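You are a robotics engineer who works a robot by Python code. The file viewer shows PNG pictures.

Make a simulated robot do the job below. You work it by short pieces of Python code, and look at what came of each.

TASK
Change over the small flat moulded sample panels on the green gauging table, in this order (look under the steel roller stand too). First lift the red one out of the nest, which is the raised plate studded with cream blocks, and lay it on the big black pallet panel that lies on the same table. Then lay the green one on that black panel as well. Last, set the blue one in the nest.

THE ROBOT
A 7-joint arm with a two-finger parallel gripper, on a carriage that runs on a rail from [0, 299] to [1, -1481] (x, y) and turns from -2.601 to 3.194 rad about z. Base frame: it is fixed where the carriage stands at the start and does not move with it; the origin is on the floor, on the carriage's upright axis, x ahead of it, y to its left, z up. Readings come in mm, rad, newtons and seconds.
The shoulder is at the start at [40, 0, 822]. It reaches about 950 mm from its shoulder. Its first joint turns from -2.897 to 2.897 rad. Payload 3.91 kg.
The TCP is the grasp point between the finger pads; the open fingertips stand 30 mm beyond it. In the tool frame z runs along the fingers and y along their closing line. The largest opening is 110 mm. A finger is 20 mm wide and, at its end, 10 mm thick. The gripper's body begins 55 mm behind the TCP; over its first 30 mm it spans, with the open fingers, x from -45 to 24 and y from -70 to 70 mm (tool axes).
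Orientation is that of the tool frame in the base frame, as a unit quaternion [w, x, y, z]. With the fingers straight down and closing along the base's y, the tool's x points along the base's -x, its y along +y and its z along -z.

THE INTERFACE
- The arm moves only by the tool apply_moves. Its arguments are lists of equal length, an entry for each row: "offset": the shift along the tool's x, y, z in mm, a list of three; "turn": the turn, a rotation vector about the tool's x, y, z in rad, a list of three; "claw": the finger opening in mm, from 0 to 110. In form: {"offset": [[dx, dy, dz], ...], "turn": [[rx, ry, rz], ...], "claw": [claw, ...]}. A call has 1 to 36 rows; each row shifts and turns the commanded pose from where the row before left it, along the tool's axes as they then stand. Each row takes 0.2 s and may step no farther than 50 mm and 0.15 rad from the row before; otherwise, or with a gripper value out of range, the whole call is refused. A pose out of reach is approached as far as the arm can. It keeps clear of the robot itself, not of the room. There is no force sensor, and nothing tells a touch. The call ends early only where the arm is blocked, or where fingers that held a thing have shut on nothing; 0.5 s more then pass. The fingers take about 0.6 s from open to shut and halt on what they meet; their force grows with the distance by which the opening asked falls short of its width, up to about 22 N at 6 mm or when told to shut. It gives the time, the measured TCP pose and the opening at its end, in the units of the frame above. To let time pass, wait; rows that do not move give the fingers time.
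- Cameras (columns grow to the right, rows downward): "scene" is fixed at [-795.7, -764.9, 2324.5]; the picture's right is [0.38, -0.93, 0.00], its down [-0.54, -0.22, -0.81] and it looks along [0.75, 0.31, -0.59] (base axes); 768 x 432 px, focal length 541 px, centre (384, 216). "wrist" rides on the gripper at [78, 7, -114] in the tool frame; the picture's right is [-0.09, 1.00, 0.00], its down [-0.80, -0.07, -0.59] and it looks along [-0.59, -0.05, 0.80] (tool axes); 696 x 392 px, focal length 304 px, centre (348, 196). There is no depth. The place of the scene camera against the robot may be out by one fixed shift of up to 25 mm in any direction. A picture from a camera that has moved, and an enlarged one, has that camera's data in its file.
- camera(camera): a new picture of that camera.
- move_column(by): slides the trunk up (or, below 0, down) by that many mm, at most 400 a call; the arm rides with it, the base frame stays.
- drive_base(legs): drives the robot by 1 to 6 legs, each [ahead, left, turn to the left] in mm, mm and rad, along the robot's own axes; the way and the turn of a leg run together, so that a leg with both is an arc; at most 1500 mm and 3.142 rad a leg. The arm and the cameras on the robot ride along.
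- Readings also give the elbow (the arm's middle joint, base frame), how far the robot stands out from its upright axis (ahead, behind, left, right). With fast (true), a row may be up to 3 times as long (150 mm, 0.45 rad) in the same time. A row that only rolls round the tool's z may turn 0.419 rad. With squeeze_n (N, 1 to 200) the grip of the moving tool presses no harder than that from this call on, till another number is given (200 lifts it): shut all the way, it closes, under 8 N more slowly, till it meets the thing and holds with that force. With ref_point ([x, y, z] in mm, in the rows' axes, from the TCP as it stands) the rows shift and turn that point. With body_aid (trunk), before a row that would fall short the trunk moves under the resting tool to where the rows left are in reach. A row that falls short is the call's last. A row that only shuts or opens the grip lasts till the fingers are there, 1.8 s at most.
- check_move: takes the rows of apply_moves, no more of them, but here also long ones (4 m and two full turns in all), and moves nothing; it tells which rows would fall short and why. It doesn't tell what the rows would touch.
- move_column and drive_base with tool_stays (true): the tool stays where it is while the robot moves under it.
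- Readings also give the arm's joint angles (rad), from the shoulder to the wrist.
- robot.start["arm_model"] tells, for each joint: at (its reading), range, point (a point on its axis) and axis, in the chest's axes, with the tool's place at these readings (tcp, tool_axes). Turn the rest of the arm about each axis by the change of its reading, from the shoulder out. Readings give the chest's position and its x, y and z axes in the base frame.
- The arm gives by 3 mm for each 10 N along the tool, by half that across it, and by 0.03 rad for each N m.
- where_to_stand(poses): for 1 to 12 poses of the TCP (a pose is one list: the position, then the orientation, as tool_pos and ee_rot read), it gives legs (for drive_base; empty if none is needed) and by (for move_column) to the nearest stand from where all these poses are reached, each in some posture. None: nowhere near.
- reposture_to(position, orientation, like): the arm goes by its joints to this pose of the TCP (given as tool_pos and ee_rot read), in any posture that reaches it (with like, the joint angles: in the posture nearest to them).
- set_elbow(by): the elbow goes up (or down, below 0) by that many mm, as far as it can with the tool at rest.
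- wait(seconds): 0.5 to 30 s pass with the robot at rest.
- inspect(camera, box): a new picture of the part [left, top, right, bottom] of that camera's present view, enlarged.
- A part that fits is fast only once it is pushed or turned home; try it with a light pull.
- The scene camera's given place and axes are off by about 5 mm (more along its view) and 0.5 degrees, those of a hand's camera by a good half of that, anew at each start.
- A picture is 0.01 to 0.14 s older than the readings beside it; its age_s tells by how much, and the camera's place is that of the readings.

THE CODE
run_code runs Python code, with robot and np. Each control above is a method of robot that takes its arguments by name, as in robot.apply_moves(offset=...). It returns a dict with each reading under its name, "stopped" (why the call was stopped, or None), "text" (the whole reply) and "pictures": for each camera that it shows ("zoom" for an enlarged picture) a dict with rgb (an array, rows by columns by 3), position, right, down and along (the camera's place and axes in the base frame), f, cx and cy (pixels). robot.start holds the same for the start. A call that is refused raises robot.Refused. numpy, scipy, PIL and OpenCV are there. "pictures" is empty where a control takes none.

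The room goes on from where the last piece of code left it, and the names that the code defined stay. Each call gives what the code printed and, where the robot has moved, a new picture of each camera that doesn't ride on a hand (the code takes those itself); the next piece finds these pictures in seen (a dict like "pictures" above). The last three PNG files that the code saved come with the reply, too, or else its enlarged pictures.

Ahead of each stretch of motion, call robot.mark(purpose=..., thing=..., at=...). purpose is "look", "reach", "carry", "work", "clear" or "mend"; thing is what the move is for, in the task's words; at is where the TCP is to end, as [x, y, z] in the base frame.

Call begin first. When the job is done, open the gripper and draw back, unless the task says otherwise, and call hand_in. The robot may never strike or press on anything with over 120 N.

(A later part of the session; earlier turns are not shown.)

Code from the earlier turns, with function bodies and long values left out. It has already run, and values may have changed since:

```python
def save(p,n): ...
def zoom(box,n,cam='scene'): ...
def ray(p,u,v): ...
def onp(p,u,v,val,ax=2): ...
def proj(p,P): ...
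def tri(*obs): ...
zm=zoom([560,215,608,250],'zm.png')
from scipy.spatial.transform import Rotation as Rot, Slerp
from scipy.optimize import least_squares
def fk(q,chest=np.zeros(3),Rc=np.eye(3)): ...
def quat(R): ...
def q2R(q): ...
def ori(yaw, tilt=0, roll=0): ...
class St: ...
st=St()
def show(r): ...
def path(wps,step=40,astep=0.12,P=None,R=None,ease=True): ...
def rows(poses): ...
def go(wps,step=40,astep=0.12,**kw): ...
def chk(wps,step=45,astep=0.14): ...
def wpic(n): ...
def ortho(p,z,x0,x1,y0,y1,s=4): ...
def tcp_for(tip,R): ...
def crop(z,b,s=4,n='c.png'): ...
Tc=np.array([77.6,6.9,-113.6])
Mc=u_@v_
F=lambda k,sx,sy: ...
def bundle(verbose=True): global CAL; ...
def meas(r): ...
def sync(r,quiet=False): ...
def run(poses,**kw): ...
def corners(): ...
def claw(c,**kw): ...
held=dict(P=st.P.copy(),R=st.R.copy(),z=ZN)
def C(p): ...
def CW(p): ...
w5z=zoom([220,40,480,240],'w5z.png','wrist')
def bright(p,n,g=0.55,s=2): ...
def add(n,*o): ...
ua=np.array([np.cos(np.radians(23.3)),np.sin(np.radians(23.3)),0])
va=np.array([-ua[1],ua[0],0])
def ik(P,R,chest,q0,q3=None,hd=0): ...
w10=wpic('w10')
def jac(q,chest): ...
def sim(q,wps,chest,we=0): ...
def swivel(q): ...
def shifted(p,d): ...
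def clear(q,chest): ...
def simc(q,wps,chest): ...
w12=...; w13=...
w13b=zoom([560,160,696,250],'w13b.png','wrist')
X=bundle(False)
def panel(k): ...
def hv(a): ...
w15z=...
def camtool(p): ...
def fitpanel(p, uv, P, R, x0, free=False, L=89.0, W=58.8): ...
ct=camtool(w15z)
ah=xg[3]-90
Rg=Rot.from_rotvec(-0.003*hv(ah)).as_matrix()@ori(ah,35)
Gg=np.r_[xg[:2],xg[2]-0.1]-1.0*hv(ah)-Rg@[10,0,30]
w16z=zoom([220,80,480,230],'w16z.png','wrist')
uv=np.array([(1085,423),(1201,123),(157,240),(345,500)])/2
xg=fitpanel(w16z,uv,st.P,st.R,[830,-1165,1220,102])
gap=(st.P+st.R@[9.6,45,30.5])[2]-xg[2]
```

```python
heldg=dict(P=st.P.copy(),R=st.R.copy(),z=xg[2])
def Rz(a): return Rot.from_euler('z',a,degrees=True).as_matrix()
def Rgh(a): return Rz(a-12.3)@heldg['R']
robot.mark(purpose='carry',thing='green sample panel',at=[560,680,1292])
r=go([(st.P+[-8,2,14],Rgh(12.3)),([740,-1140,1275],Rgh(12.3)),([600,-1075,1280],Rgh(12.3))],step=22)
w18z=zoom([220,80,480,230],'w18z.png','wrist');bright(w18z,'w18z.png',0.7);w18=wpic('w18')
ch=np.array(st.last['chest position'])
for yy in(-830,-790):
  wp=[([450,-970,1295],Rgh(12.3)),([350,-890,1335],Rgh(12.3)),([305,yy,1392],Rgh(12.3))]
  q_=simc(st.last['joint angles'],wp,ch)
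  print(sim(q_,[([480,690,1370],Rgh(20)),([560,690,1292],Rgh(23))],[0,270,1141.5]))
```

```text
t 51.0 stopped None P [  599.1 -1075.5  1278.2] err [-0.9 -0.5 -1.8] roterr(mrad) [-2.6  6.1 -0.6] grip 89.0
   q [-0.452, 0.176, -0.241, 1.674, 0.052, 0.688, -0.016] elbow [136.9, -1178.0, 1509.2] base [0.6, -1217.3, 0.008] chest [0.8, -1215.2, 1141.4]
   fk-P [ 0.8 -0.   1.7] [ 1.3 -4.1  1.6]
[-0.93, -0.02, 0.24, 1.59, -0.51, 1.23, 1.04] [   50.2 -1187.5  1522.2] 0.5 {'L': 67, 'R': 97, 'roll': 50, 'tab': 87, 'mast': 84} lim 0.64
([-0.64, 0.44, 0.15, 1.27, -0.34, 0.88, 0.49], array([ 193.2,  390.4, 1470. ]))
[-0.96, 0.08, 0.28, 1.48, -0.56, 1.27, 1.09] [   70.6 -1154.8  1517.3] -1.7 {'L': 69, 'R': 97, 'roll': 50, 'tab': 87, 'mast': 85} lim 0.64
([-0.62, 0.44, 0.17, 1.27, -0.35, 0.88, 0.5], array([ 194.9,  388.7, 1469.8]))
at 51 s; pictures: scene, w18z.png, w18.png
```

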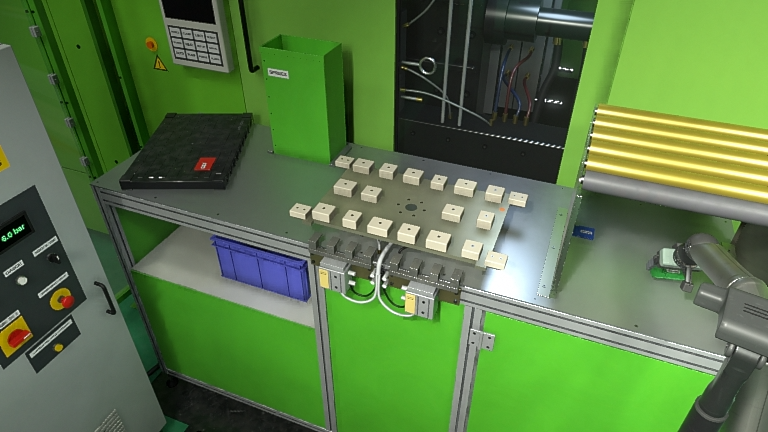

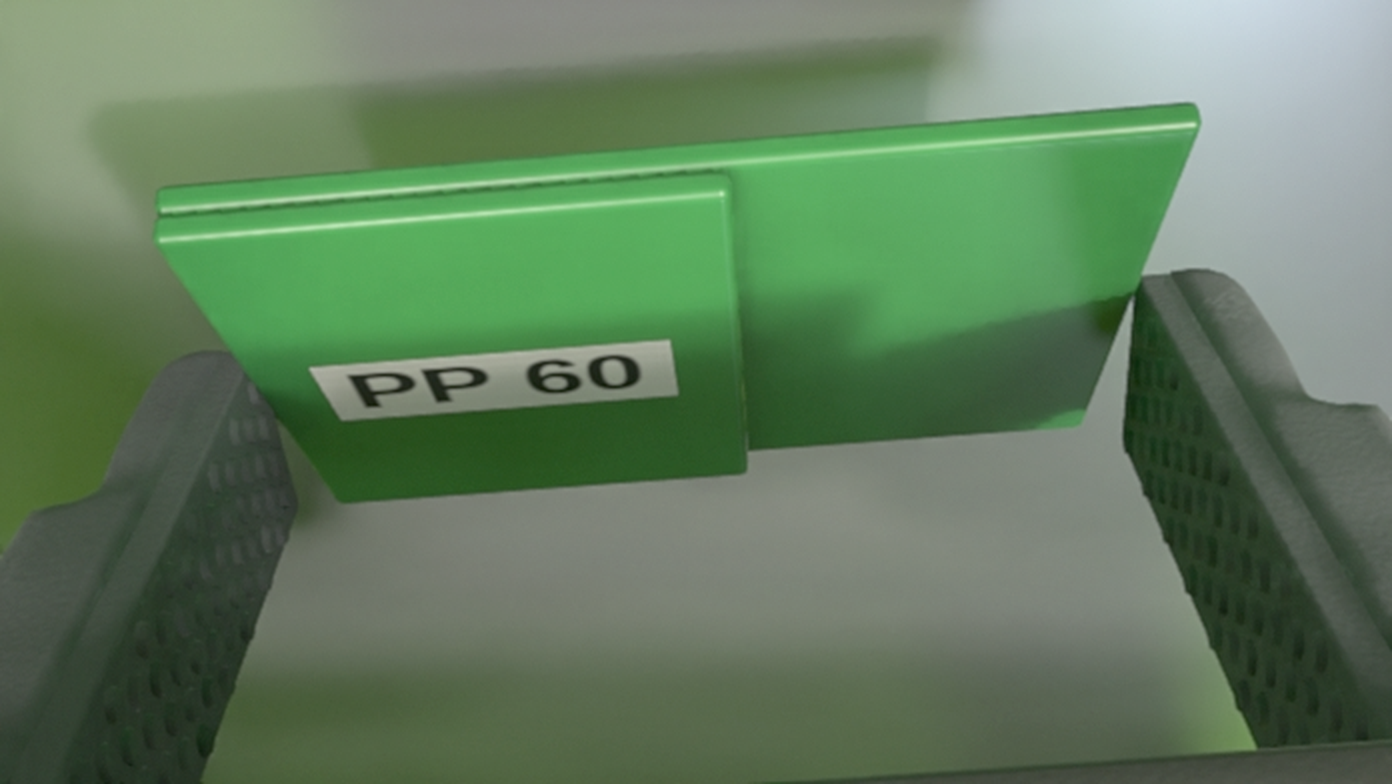

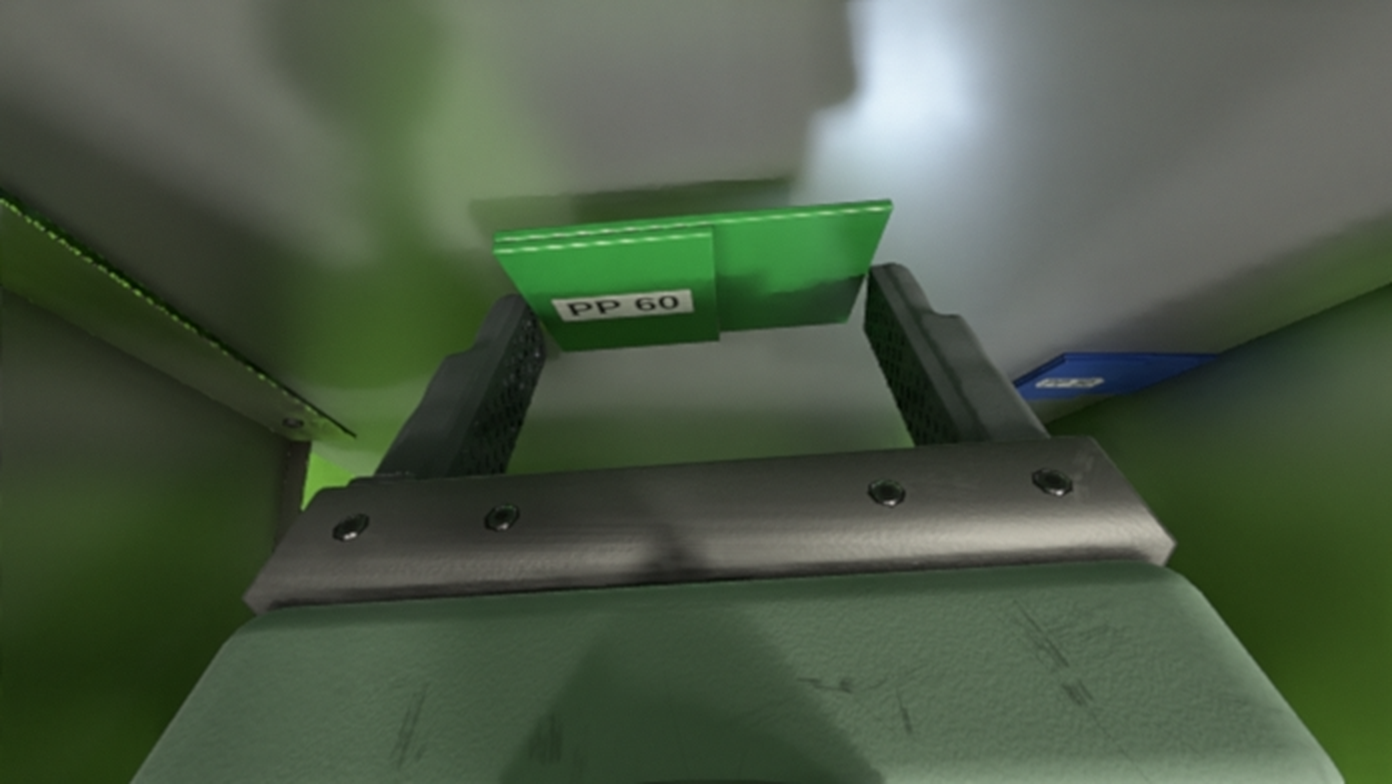

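```python
w18b=zoom([500,150,640,230],'w18b.png','wrist');bright(w18b,'w18b.png')
r=go([([450,-970,1295],Rgh(12.3)),([350,-890,1335],Rgh(12.3)),([305,-830,1392],Rgh(12.3))],step=30)
print(r['stands out'])
if not r['stopped'] and r['grip_width']>85 and r['stands out'][0]<375:
    r=robot.drive_base(legs=[[11,1440,0]]);sync(r)
    if r['stopped']: print(r['text'])
    w19=wpic('w19');bright(w19,'w19.png')
    zpal=zoom([100,100,270,200],'zpal.png');bright(zpal,'zpal.png')
```

```text
t 54.5 stopped None P [ 306.1 -829.1 1392.7] err [1.1 0.9 0.7] roterr(mrad) [-1.7 -2.1 -0.7] grip 89.0
   q [-0.883, -0.019, 0.278, 1.59, -0.513, 1.23, 1.037] elbow [52.1, -1187.2, 1520.7] base [0.6, -1217.4, 0.008] chest [0.9, -1215.3, 1141.4]
   fk-P [ 0.6  0.3 -1.1] [-0.8  1.5  2.5]
[345.0, 209.0, 1725.0, 477.0]
t 61.8 stopped None P [ 304.3  626.2 1391.5] err [  -1.8 1455.3   -1.2] roterr(mrad) [-1.6  3.7  3.9] grip 89.0
   q [-0.883, -0.019, 0.276, 1.59, -0.513, 1.23, 1.037] elbow [47.8, 269.8, 1521.8] base [1.5, 239.4, 0.015] chest [-1.2, 240.2, 1141.4]
   fk-P [0.1 0.7 0.1] [ 0.5 -2.2 -0.9]
at 62 s; pictures: scene, w18b.png, w19.png, zpal.png
```

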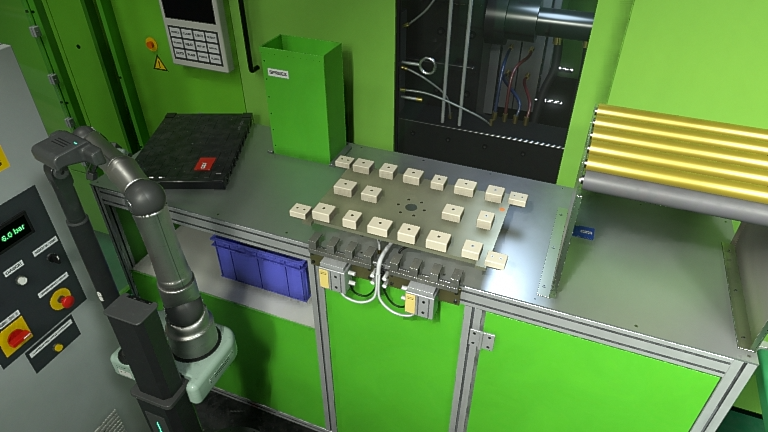

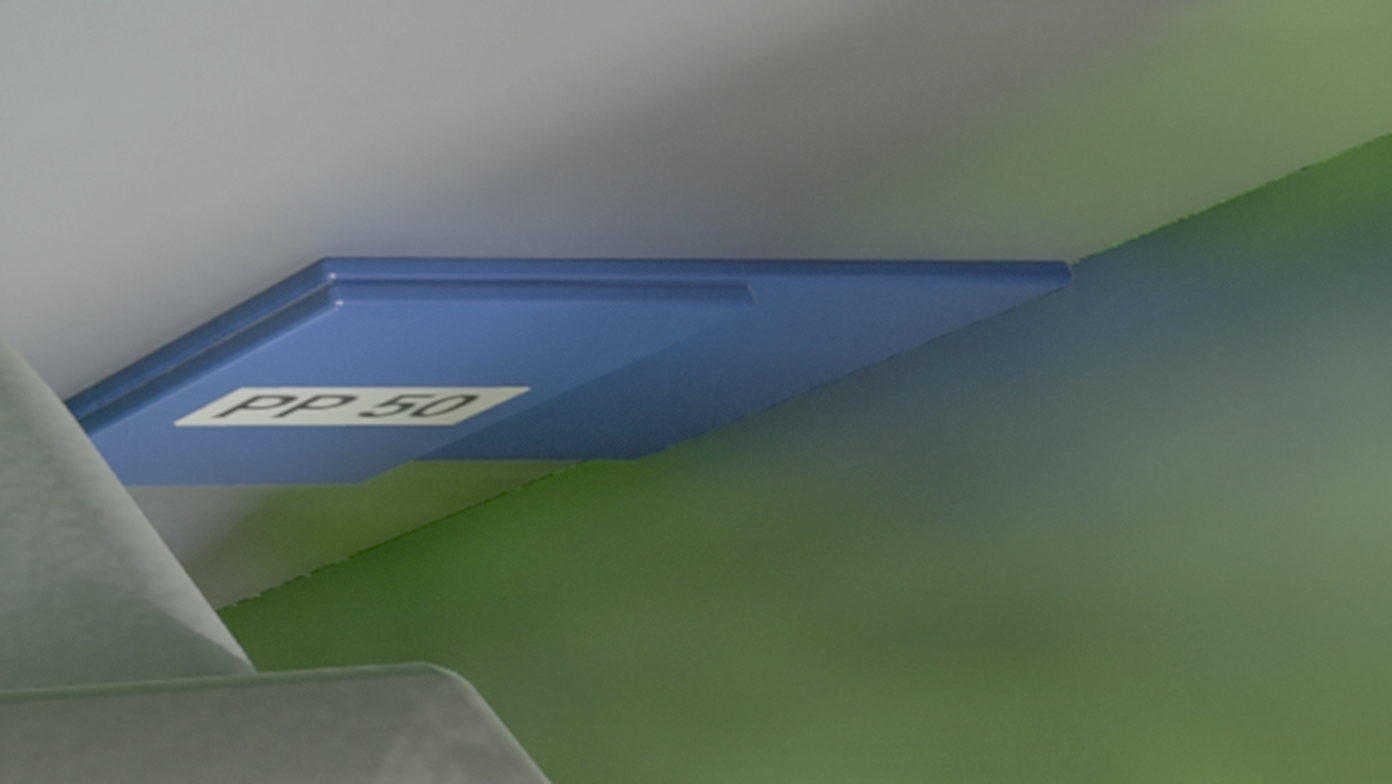

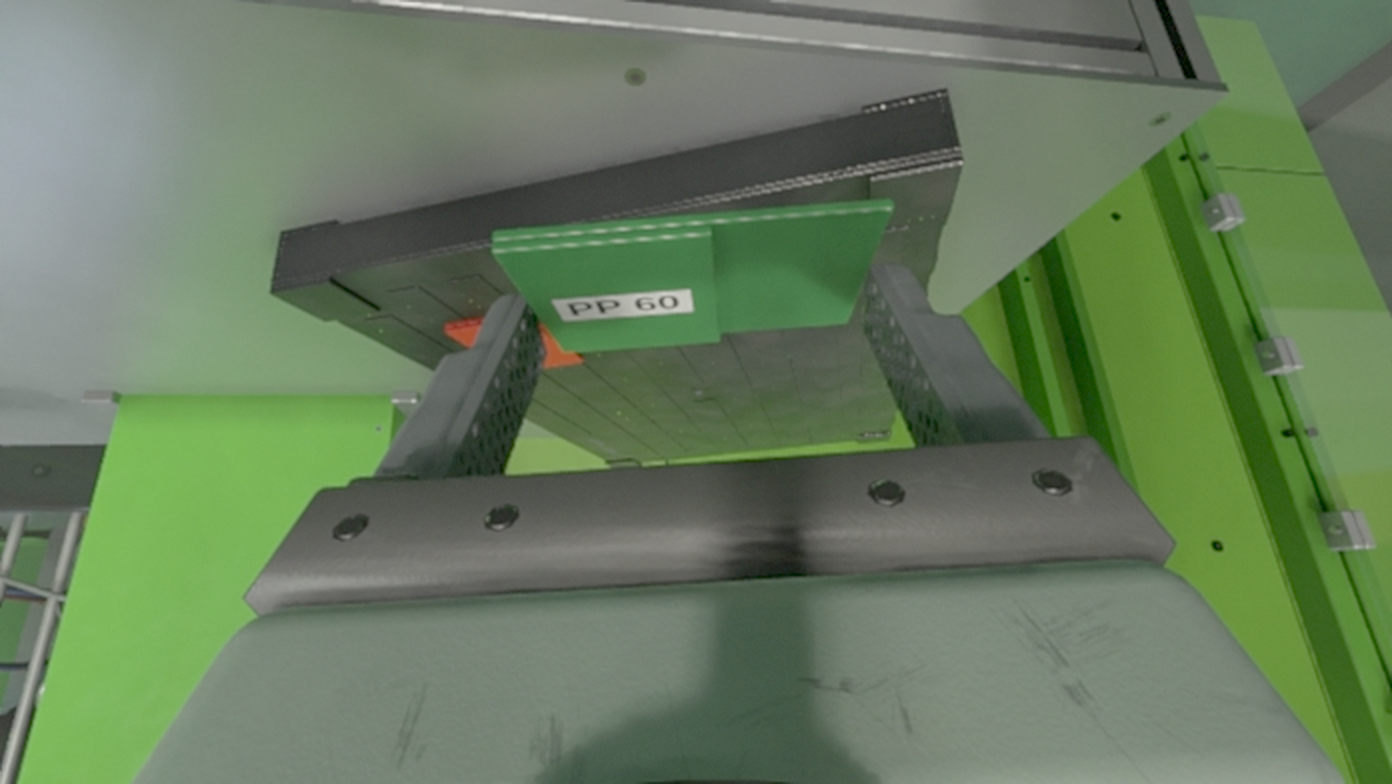

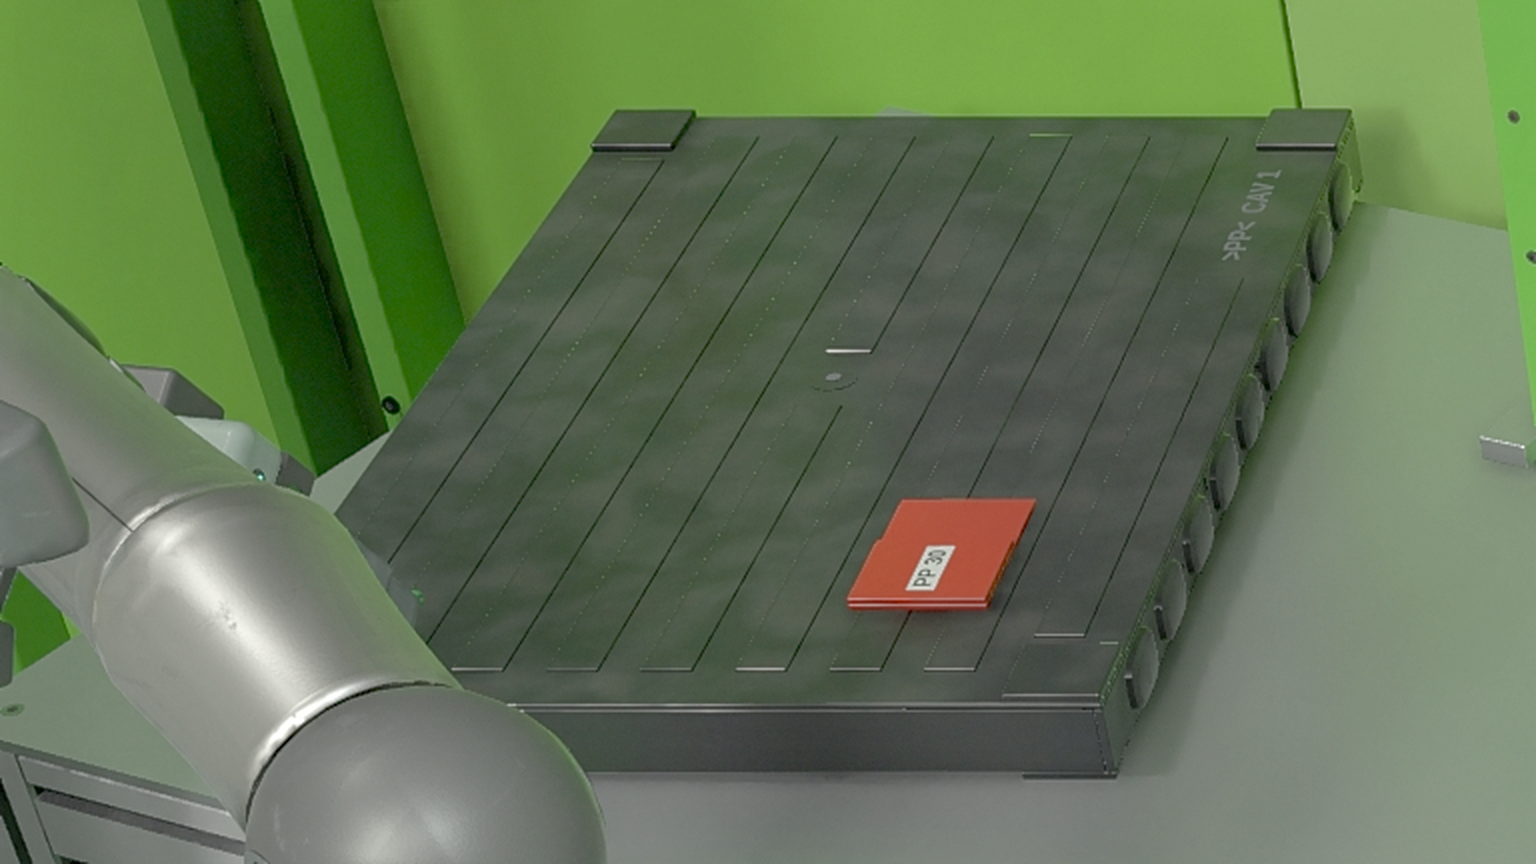

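```python
pc2=onp(C(zpal),1098/2,695/2,X['pc'][2]);print('pallet corner now',pc2,'was',X['pc'])
fitpanel(w10,np.array([(642,328),(797,319),(811,73),(602,88)])/2,w10['P'],w10['R'],[590,550,1260,23])
ZP=1260.3
spot=pc2+115*ua+232*va
Rp=Rgh(22.5);Gp=np.r_[spot[:2]-10*ua[:2],heldg['P'][2]-heldg['z']+ZP];print(spot,Gp)
robot.mark(purpose='carry',thing='green sample panel',at=Gp.tolist())
r=go([(Gp+[-50,-12,50],Rgh(21)),(Gp+[0,0,11],Rp)],step=30)
w20=wpic('w20');bright(w20,'w20.png')
w20z=zoom([0,70,260,230],'w20z.png','wrist');bright(w20z,'w20z.png',0.7)
```

```text
pallet corner now [ 522.1  418.3 1258.4] was [ 525.5  410.  1258.4]
fit [ 589.4  546.  1260.5   22.6] rms 0.49
[ 536.   676.9 1258.4] [ 526.8  672.9 1291.5]
t 64.3 stopped None P [ 527.4  672.9 1304. ] err [ 0.6 -0.   1.5] roterr(mrad) [ 2.2  0.3 -3.2] grip 89.0
   q [-0.658, 0.396, 0.183, 1.304, -0.393, 0.909, 0.579] elbow [178.2, 355.7, 1477.1] base [1.5, 239.6, 0.015] chest [-1.3, 240.3, 1141.4]
   fk-P [-0.3  0.2 -0.7] [-0.8 -1.8  0.8]
at 64 s; pictures: scene, w20.png, w20z.png
```

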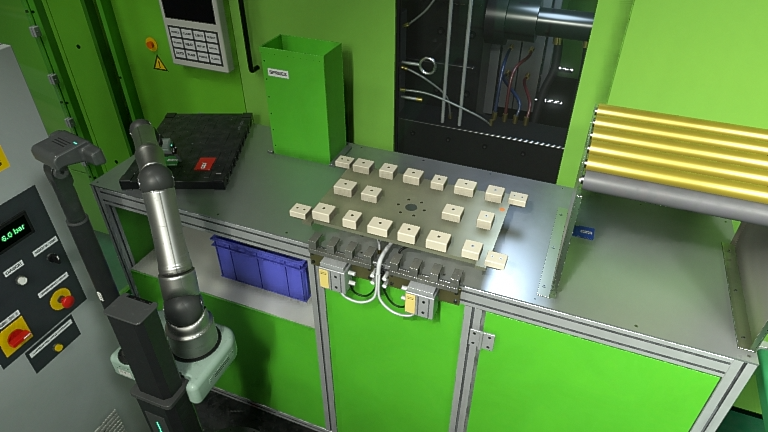

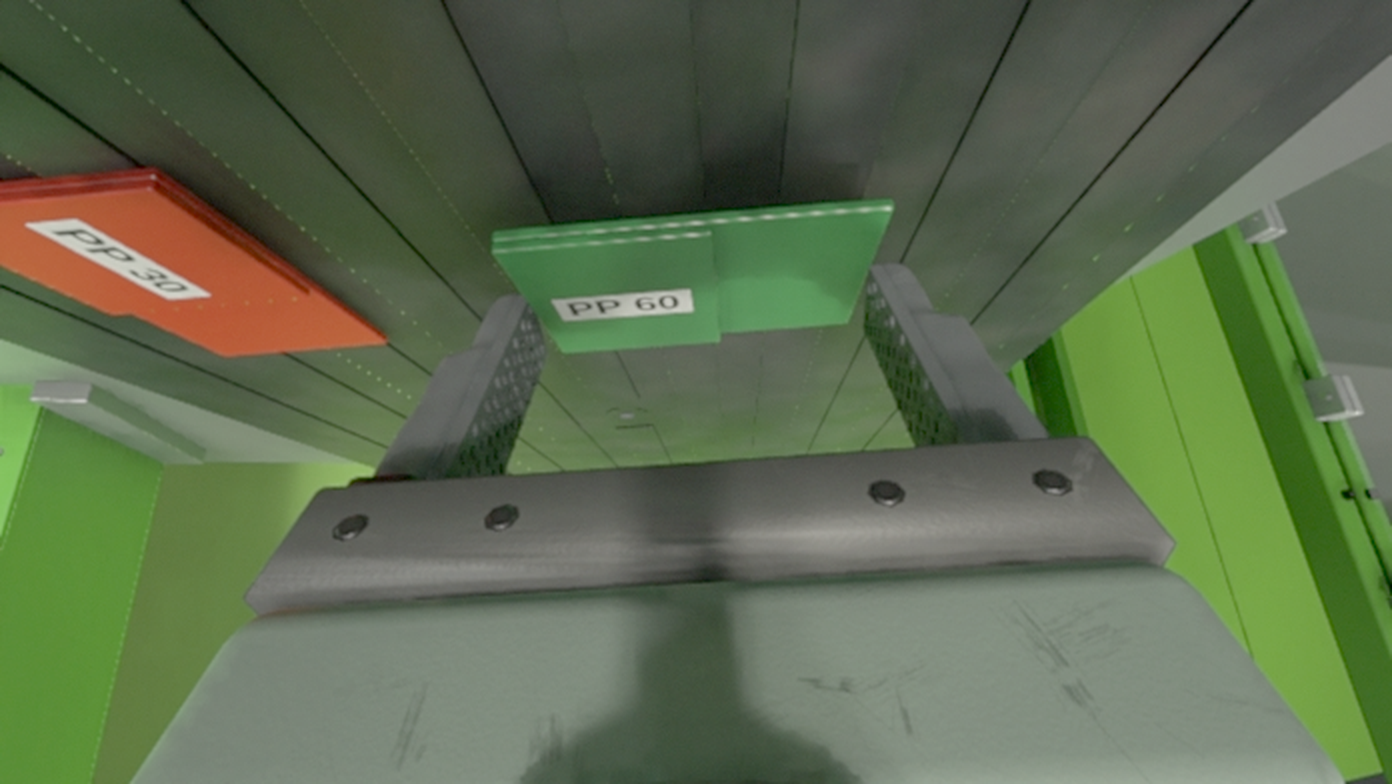

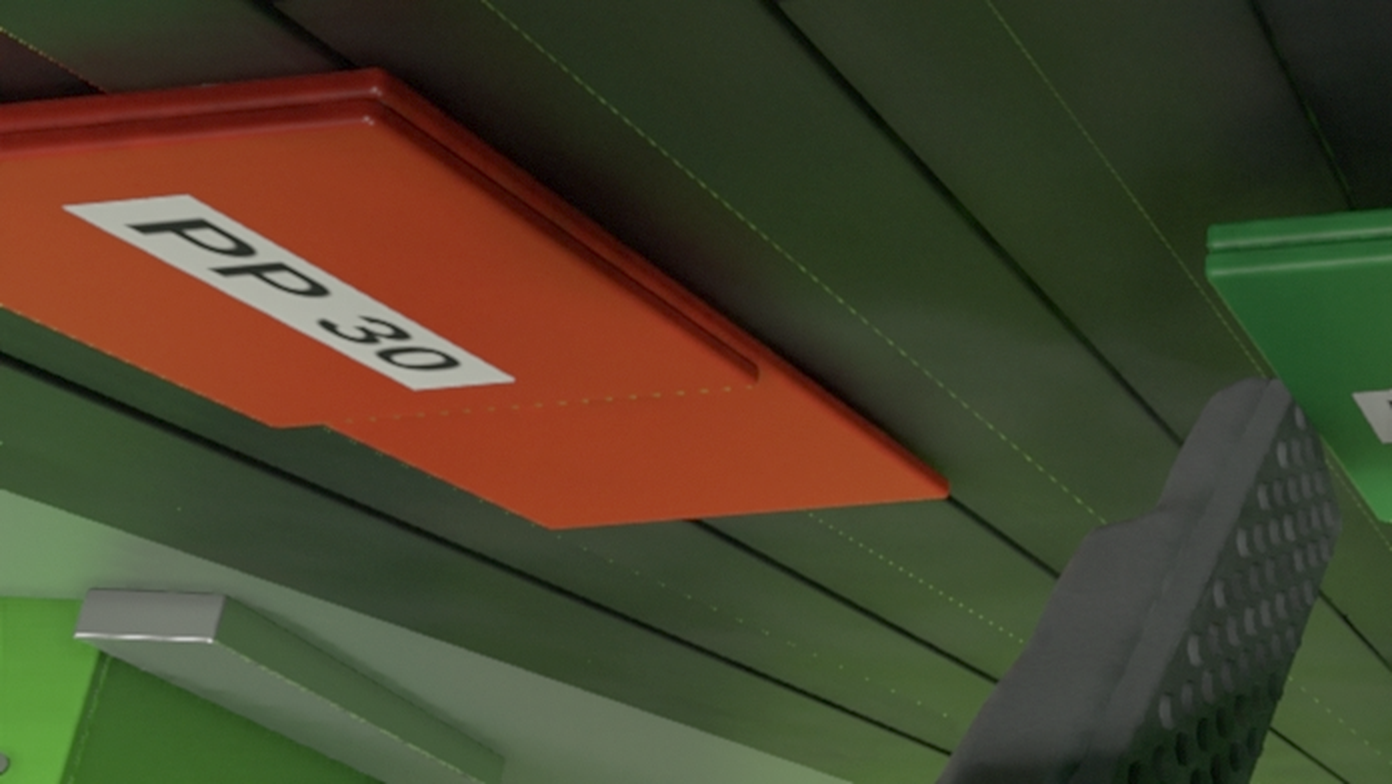

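```python
xr=fitpanel(w20z,[(551/2,529/2),(950/2,497/2),(369/2,121/2),None,(760/2,386/2),(274/2,428/2)],st.P,st.R,[590,550,1260,23])
Gp[2]=heldg['P'][2]-heldg['z']+xr[2]+1.2;print(Gp)
if abs(xr[2]-1260.5)<2.5:
    r=go([(Gp,Rp)],step=6)
    w21z=zoom([0,70,260,230],'w21z.png','wrist');bright(w21z,'w21z.png',0.7)
    w21g=zoom([220,80,480,230],'w21g.png','wrist');bright(w21g,'w21g.png',0.55)
```

```text
fit [ 588.2  546.7 1261.6   22.3] rms 0.99
[ 526.8  672.9 1294. ]
t 65.3 stopped None P [ 525.9  674.  1293.5] err [-0.9  1.1 -0.5] roterr(mrad) [ 0.3 -0.1 -3.8] grip 89.0
   q [-0.66, 0.393, 0.18, 1.335, -0.398, 0.883, 0.592] elbow [177.7, 358.4, 1478.6] base [1.5, 239.6, 0.015] chest [-1.2, 240.3, 1141.4]
   fk-P [-0.5 -1.2  0. ] [ 1.9 -0.   1. ]
at 65 s; pictures: scene, w21z.png, w21g.png
```

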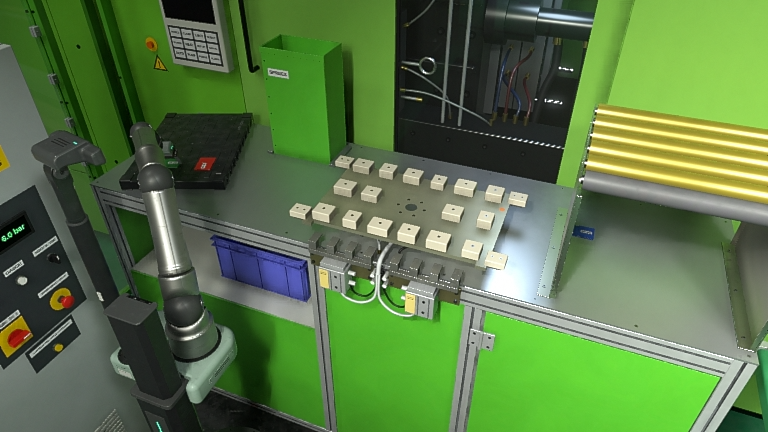

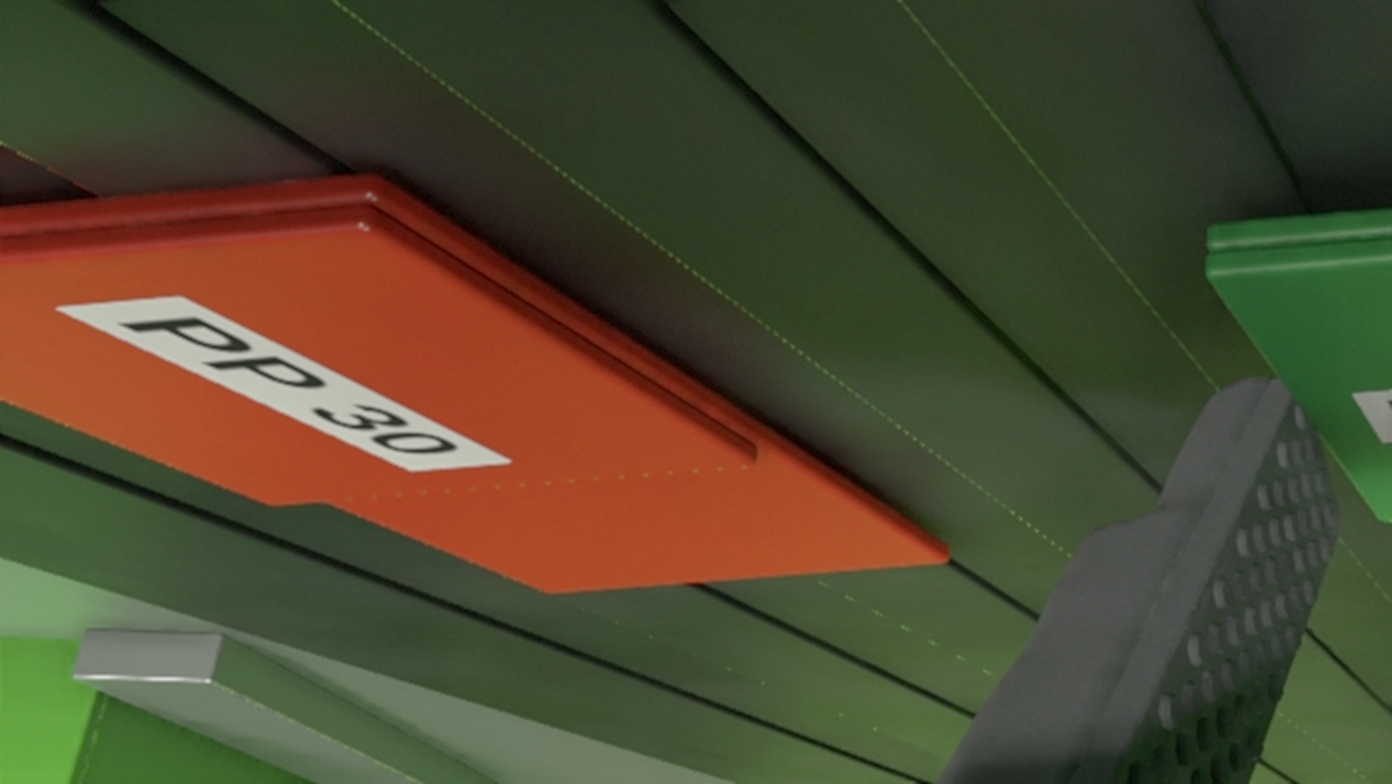

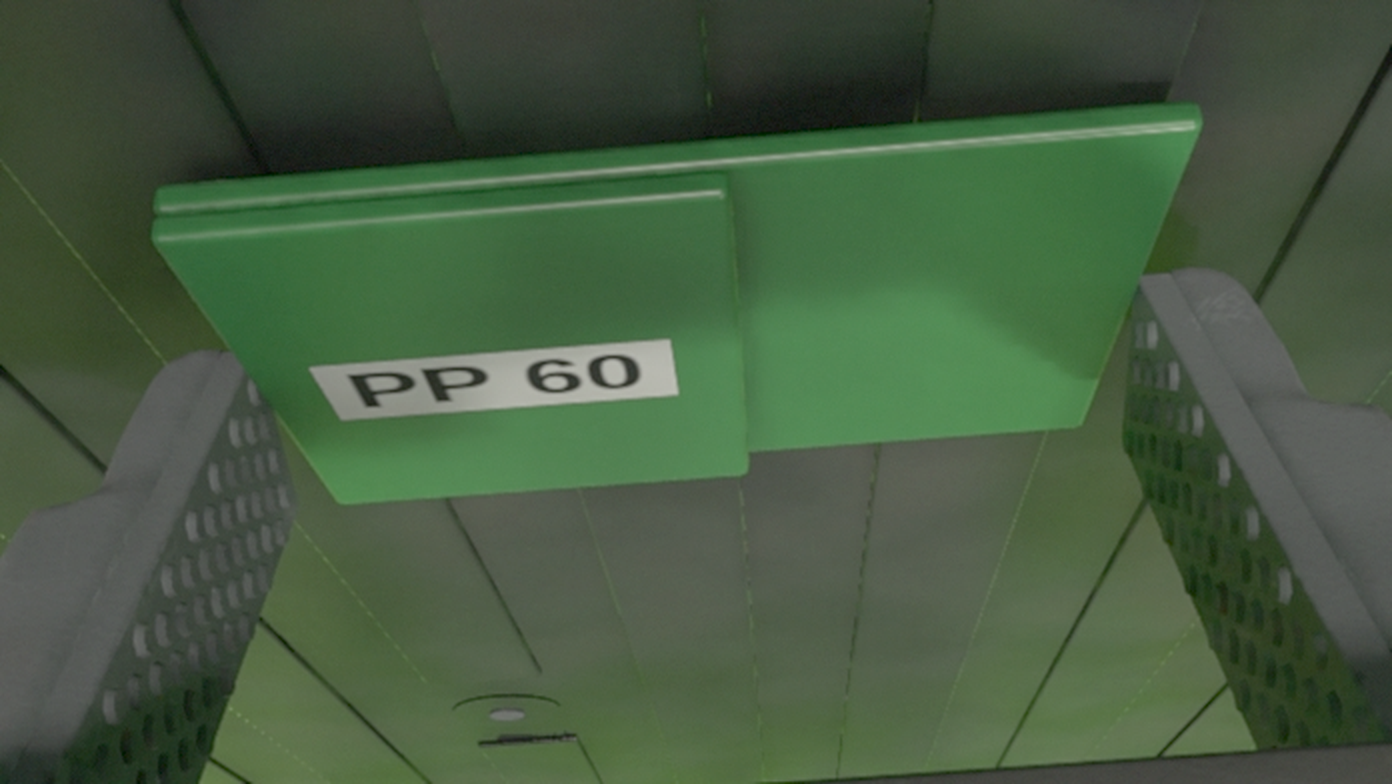

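```python
xr=fitpanel(w21z,[(545/2,594/2),(951/2,563/2),(363/2,227/2),None,(757/2,466/2),(271/2,506/2)],st.P,st.R,[590,550,1260,23])
robot.mark(purpose='clear',thing='green sample panel',at=[310,620,1392])
r=claw(104)
w22g=zoom([220,80,480,230],'w22g.png','wrist');bright(w22g,'w22g.png',0.55)
xb=fitpanel(w18b,[(641/2,459/2),(1073/2,280/2),(338/2,304/2),None,(757/2,304/2),(358/2,484/2)],w18['P'],w18['R'],[750,-820,1220,90])
xb=fitpanel(w13b,[(1090/2,427/2),None,(820/2,218/2),(411/2,464/2),(1265/2,210/2),(797/2,457/2)],w13['P'],w13['R'],[750,-820,1220,90])
print('wall',[onp(CW(w18b),u/2,v/2,1220.3) for u,v in[(1390,134),(1075,263),(580,462),(220,609)]],onp(CW(w12),695,88,1220.3))
print([onp(C(zm),*q,1225.7) for q in [(326,130),(308,258),(500,297),(517,169)]])
```

```text
fit [ 588.3  548.4 1260.6   22.2] rms 0.91
t 65.8 stopped None P [ 525.9  674.  1293.5] err [0. 0. 0.] roterr(mrad) [0. 0. 0.] grip 104.2
   q [-0.66, 0.393, 0.18, 1.335, -0.398, 0.883, 0.592] elbow [177.7, 358.4, 1478.6] base [1.5, 239.6, 0.015] chest [-1.2, 240.3, 1141.4]
   fk-P [-0.5 -1.2  0. ] [ 1.9 -0.   1. ]
fit [ 749.8 -821.1 1218.3   90.7] rms 0.99
fit [ 747.7 -821.2 1223.4   91. ] rms 1.03
wall [array([ 689.9, -774. , 1220.3]), array([ 722.8, -773.7, 1220.3]), array([ 789.6, -774.7, 1220.3]), array([ 858.2, -774.6, 1220.3])] [ 425.9 -776.4 1220.3]
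[array([ 780.2, -814.4, 1225.7]), array([ 720.7, -815.9, 1225.7]), array([ 722.8, -864.4, 1225.7]), array([ 781.8, -863.9, 1225.7])]
at 66 s; pictures: scene, w22g.png
```

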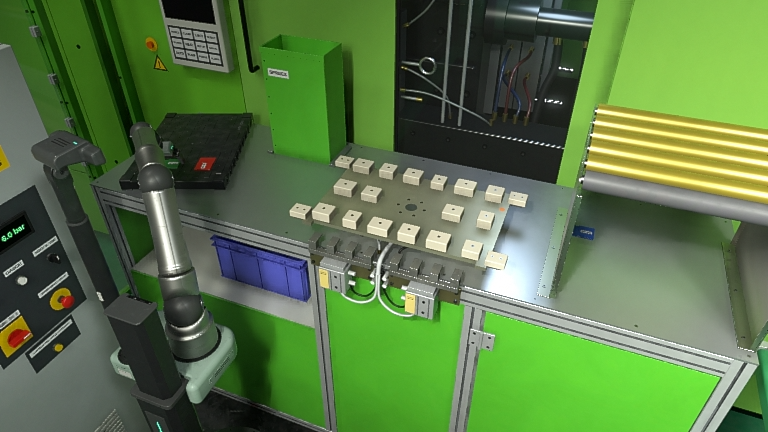

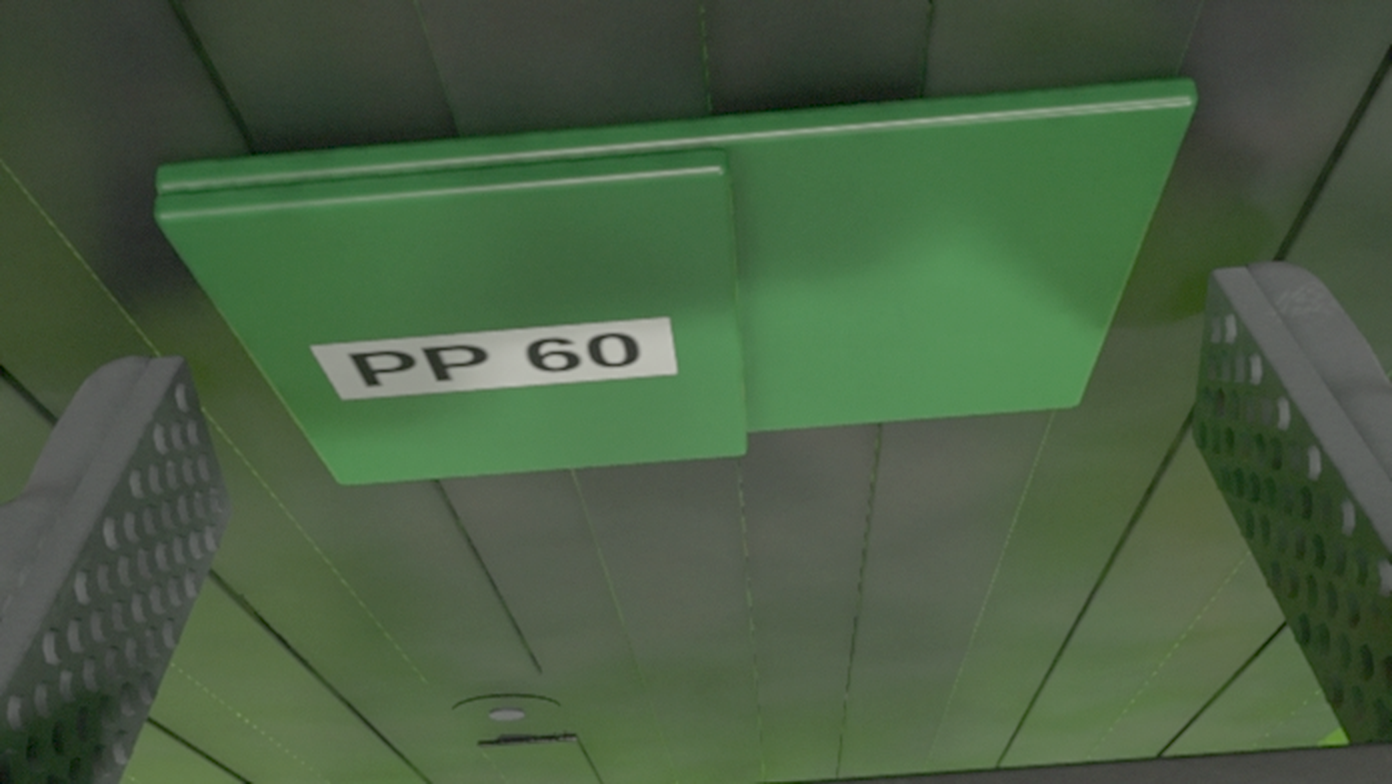

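```python
ch=np.array(st.last['chest position']);qn=np.array(st.last['joint angles'])
def atc(xy,z,R): return np.r_[xy[0],xy[1],z]-R@[10,0,30]
wpA=[(st.P+[-12,-5,35],st.R,100),([400,600,1378],ori(32,33),96),([300,ch[1]+250,1392],ori(42,30),96)]
qa,el=sim(qn,wpA,ch);print(qa,el-ch,swivel(qa))
Rb=ori(66,37)
for yb in(-1050,-1075,-1100):
    print(yb,clear(qa,np.array([0,yb,1141.5])),clear(qa,np.array([0,yb+80,1141.5])))
    wpB=[([335,-880,1305],ori(50,34)),([450,-900,1283],ori(58,37)),([660,-875,1278],Rb),(atc([751,-835],1232,Rb),Rb),(atc([751,-835],1221,Rb),Rb)]
    simc(qa,wpB[:2],[0,yb,1141.5])
    qb=simc(qa,wpB,[0,yb,1141.5])
```

```text
[-0.61, -0.36, 0.11, 1.87, 0.05, 1.11, -0.02] [-43.7 -53.8 368.7] 4.3
-1050 {'L': 74, 'R': 369, 'roll': 90, 'tab': 211} {'L': 45, 'R': 416, 'roll': 90, 'tab': 211}
[-0.88, -0.15, -0.67, 2.0, 0.49, 0.85, -1.07] [   40.1 -1086.6  1521.7] -7.2 {'L': 74, 'R': 209, 'roll': 77, 'tab': 85, 'mast': 99} lim 0.38
[-0.38, 0.88, -0.66, 0.74, 1.1, 1.4, -1.24] [ 338.9 -956.5 1360. ] 31.0 {'L': 25, 'R': 207, 'roll': 47, 'tab': 53, 'mast': 99} lim 0.38
-1075 {'L': 95, 'R': 350, 'roll': 90, 'tab': 211} {'L': 45, 'R': 401, 'roll': 90, 'tab': 211}
[-0.84, -0.13, -0.58, 1.99, 0.5, 0.83, -1.03] [   44.1 -1101.3  1522.5] -5.3 {'L': 74, 'R': 207, 'roll': 76, 'tab': 85, 'mast': 99} lim 0.4
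[-0.38, 0.89, -0.58, 0.7, 1.03, 1.37, -1.18] [ 340.  -978.1 1357.1] 27.5 {'L': 25, 'R': 204, 'roll': 47, 'tab': 53, 'mast': 99} lim 0.4
-1100 {'L': 117, 'R': 327, 'roll': 90, 'tab': 211} {'L': 53, 'R': 387, 'roll': 90, 'tab': 211}
[-0.8, -0.1, -0.49, 1.98, 0.51, 0.81, -0.98] [   48.8 -1116.3  1523. ] -3.6 {'L': 74, 'R': 205, 'roll': 76, 'tab': 85, 'mast': 98} lim 0.42
[-0.38, 0.9, -0.5, 0.65, 0.96, 1.34, -1.12] [ 342.9 -999.8 1351.4] 24.0 {'L': 25, 'R': 200, 'roll': 46, 'tab': 53, 'mast': 98} lim 0.42
at 66 s; pictures: none, as the robot has not moved
```

```python
robot.mark(purpose='clear',thing='green sample panel',at=[300,float(ch[1]+250),1392])
wpA[0]=(wpA[0][0],wpA[0][1],104)
r=go(wpA,step=32);print(r['stands out'])
if not r['stopped'] and r['stands out'][0]<378 and abs(st.P[2]-1392)<6:
    robot.mark(purpose='reach',thing='blue sample panel',at=atc([751,-835],1221,Rb).tolist())
    d=-1058-r['chest position'][1]
    r=robot.drive_base(legs=[[d*0.015,d,0]]);sync(r)
    if r['stopped']: print(r['text'])
    zpal=zoom([100,100,270,200],'zpal.png');bright(zpal,'zpal.png',s=1)
    zm2=zoom([560,215,608,250],'zm2.png')
    simc(r['joint angles'],wpB,r['chest position'])
```

```text
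t 68.7 stopped None P [ 299.6  489.1 1392.5] err [-0.4 -1.2  0.5] roterr(mrad) [-0.4  1.3  1.6] grip 94.9
   q [-0.593, -0.367, 0.106, 1.871, 0.056, 1.112, -0.035] elbow [-43.5, 186.2, 1511.1] base [1.5, 239.6, 0.015] chest [-1.0, 240.4, 1141.4]
   fk-P [ 0.6 -1.2  0.5] [ 0.7 -1.1  1.7]
[359.0, 209.0, 303.0, 1932.0]
t 75.2 stopped None P [ 300.7 -794.1 1392.3] err [    1.1 -1283.2    -0.2] roterr(mrad) [-0.1 -2.7  4.1] grip 94.9
   q [-0.593, -0.365, 0.108, 1.869, 0.056, 1.112, -0.033] elbow [-42.7, -1094.9, 1508.7] base [3.2, -1046.0, 0.013] chest [-0.2, -1042.0, 1140.4]
   fk-P [-0.5  1.6 -0. ] [1.1 1.6 0.9]
[-0.37, 0.88, -0.67, 0.74, 1.11, 1.41, -1.25] [ 339.  -951.2 1359.7] 31.4 {'L': 25, 'R': 208, 'roll': 48, 'tab': 53, 'mast': 98} lim 0.38
at 75 s; pictures: scene, zpal.png, zm2.png
```

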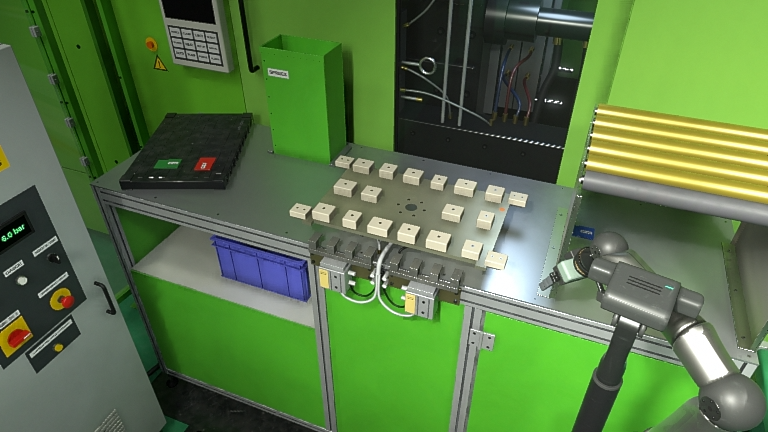

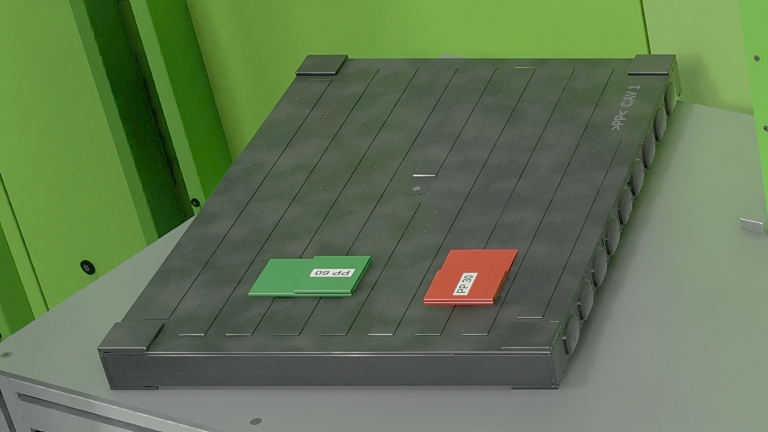

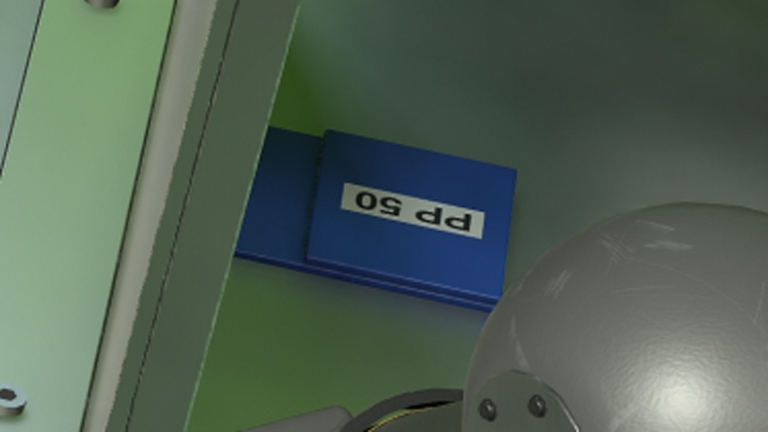

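```python
wpB=[([330,-885,1305],ori(50,34),96),([450,-905,1285],ori(58,37),96),([660,-878,1282],Rb,96),(atc([740,-843],1245,Rb),Rb,96),(atc([751,-836],1234,Rb),Rb,96)]
simc(st.last['joint angles'],wpB,st.last['chest position']);chk(wpB+[(atc([751,-836],1221,Rb),Rb,96)])
r=go(wpB,step=28)
print(corners())
w23=wpic('w23');bright(w23,'w23.png');w23z=zoom([220,70,480,230],'w23z.png','wrist');bright(w23z,'w23z.png',0.55)
```

```text
[-0.36, 0.89, -0.69, 0.69, 1.13, 1.45, -1.22] [ 341.7 -954.4 1357.3] 32.8 {'L': 26, 'R': 203, 'roll': 46, 'tab': 64, 'mast': 98} lim 0.37
every row is in reach
t 80.0 stopped None P [ 747.1 -845.2 1262.6] err [ 0.2 -0.  -1.4] roterr(mrad) [-3.2 -2.   0.2] grip 94.9
   q [-0.335, 0.874, -0.634, 0.702, 1.073, 1.424, -1.216] elbow [338.8, -958.1, 1362.7] base [3.2, -1046.2, 0.013] chest [-0.1, -1042.4, 1140.2]
   fk-P [-1.1  1.5  0.3] [-0.   1.2 -0.1]
[array([ 707.9, -816.8, 1232.5]), array([ 794.6, -855.4, 1232.8]), array([ 714.4, -802.2, 1244.5]), array([ 801.1, -840.8, 1244.8])]
at 80 s; pictures: scene, w23.png, w23z.png
```

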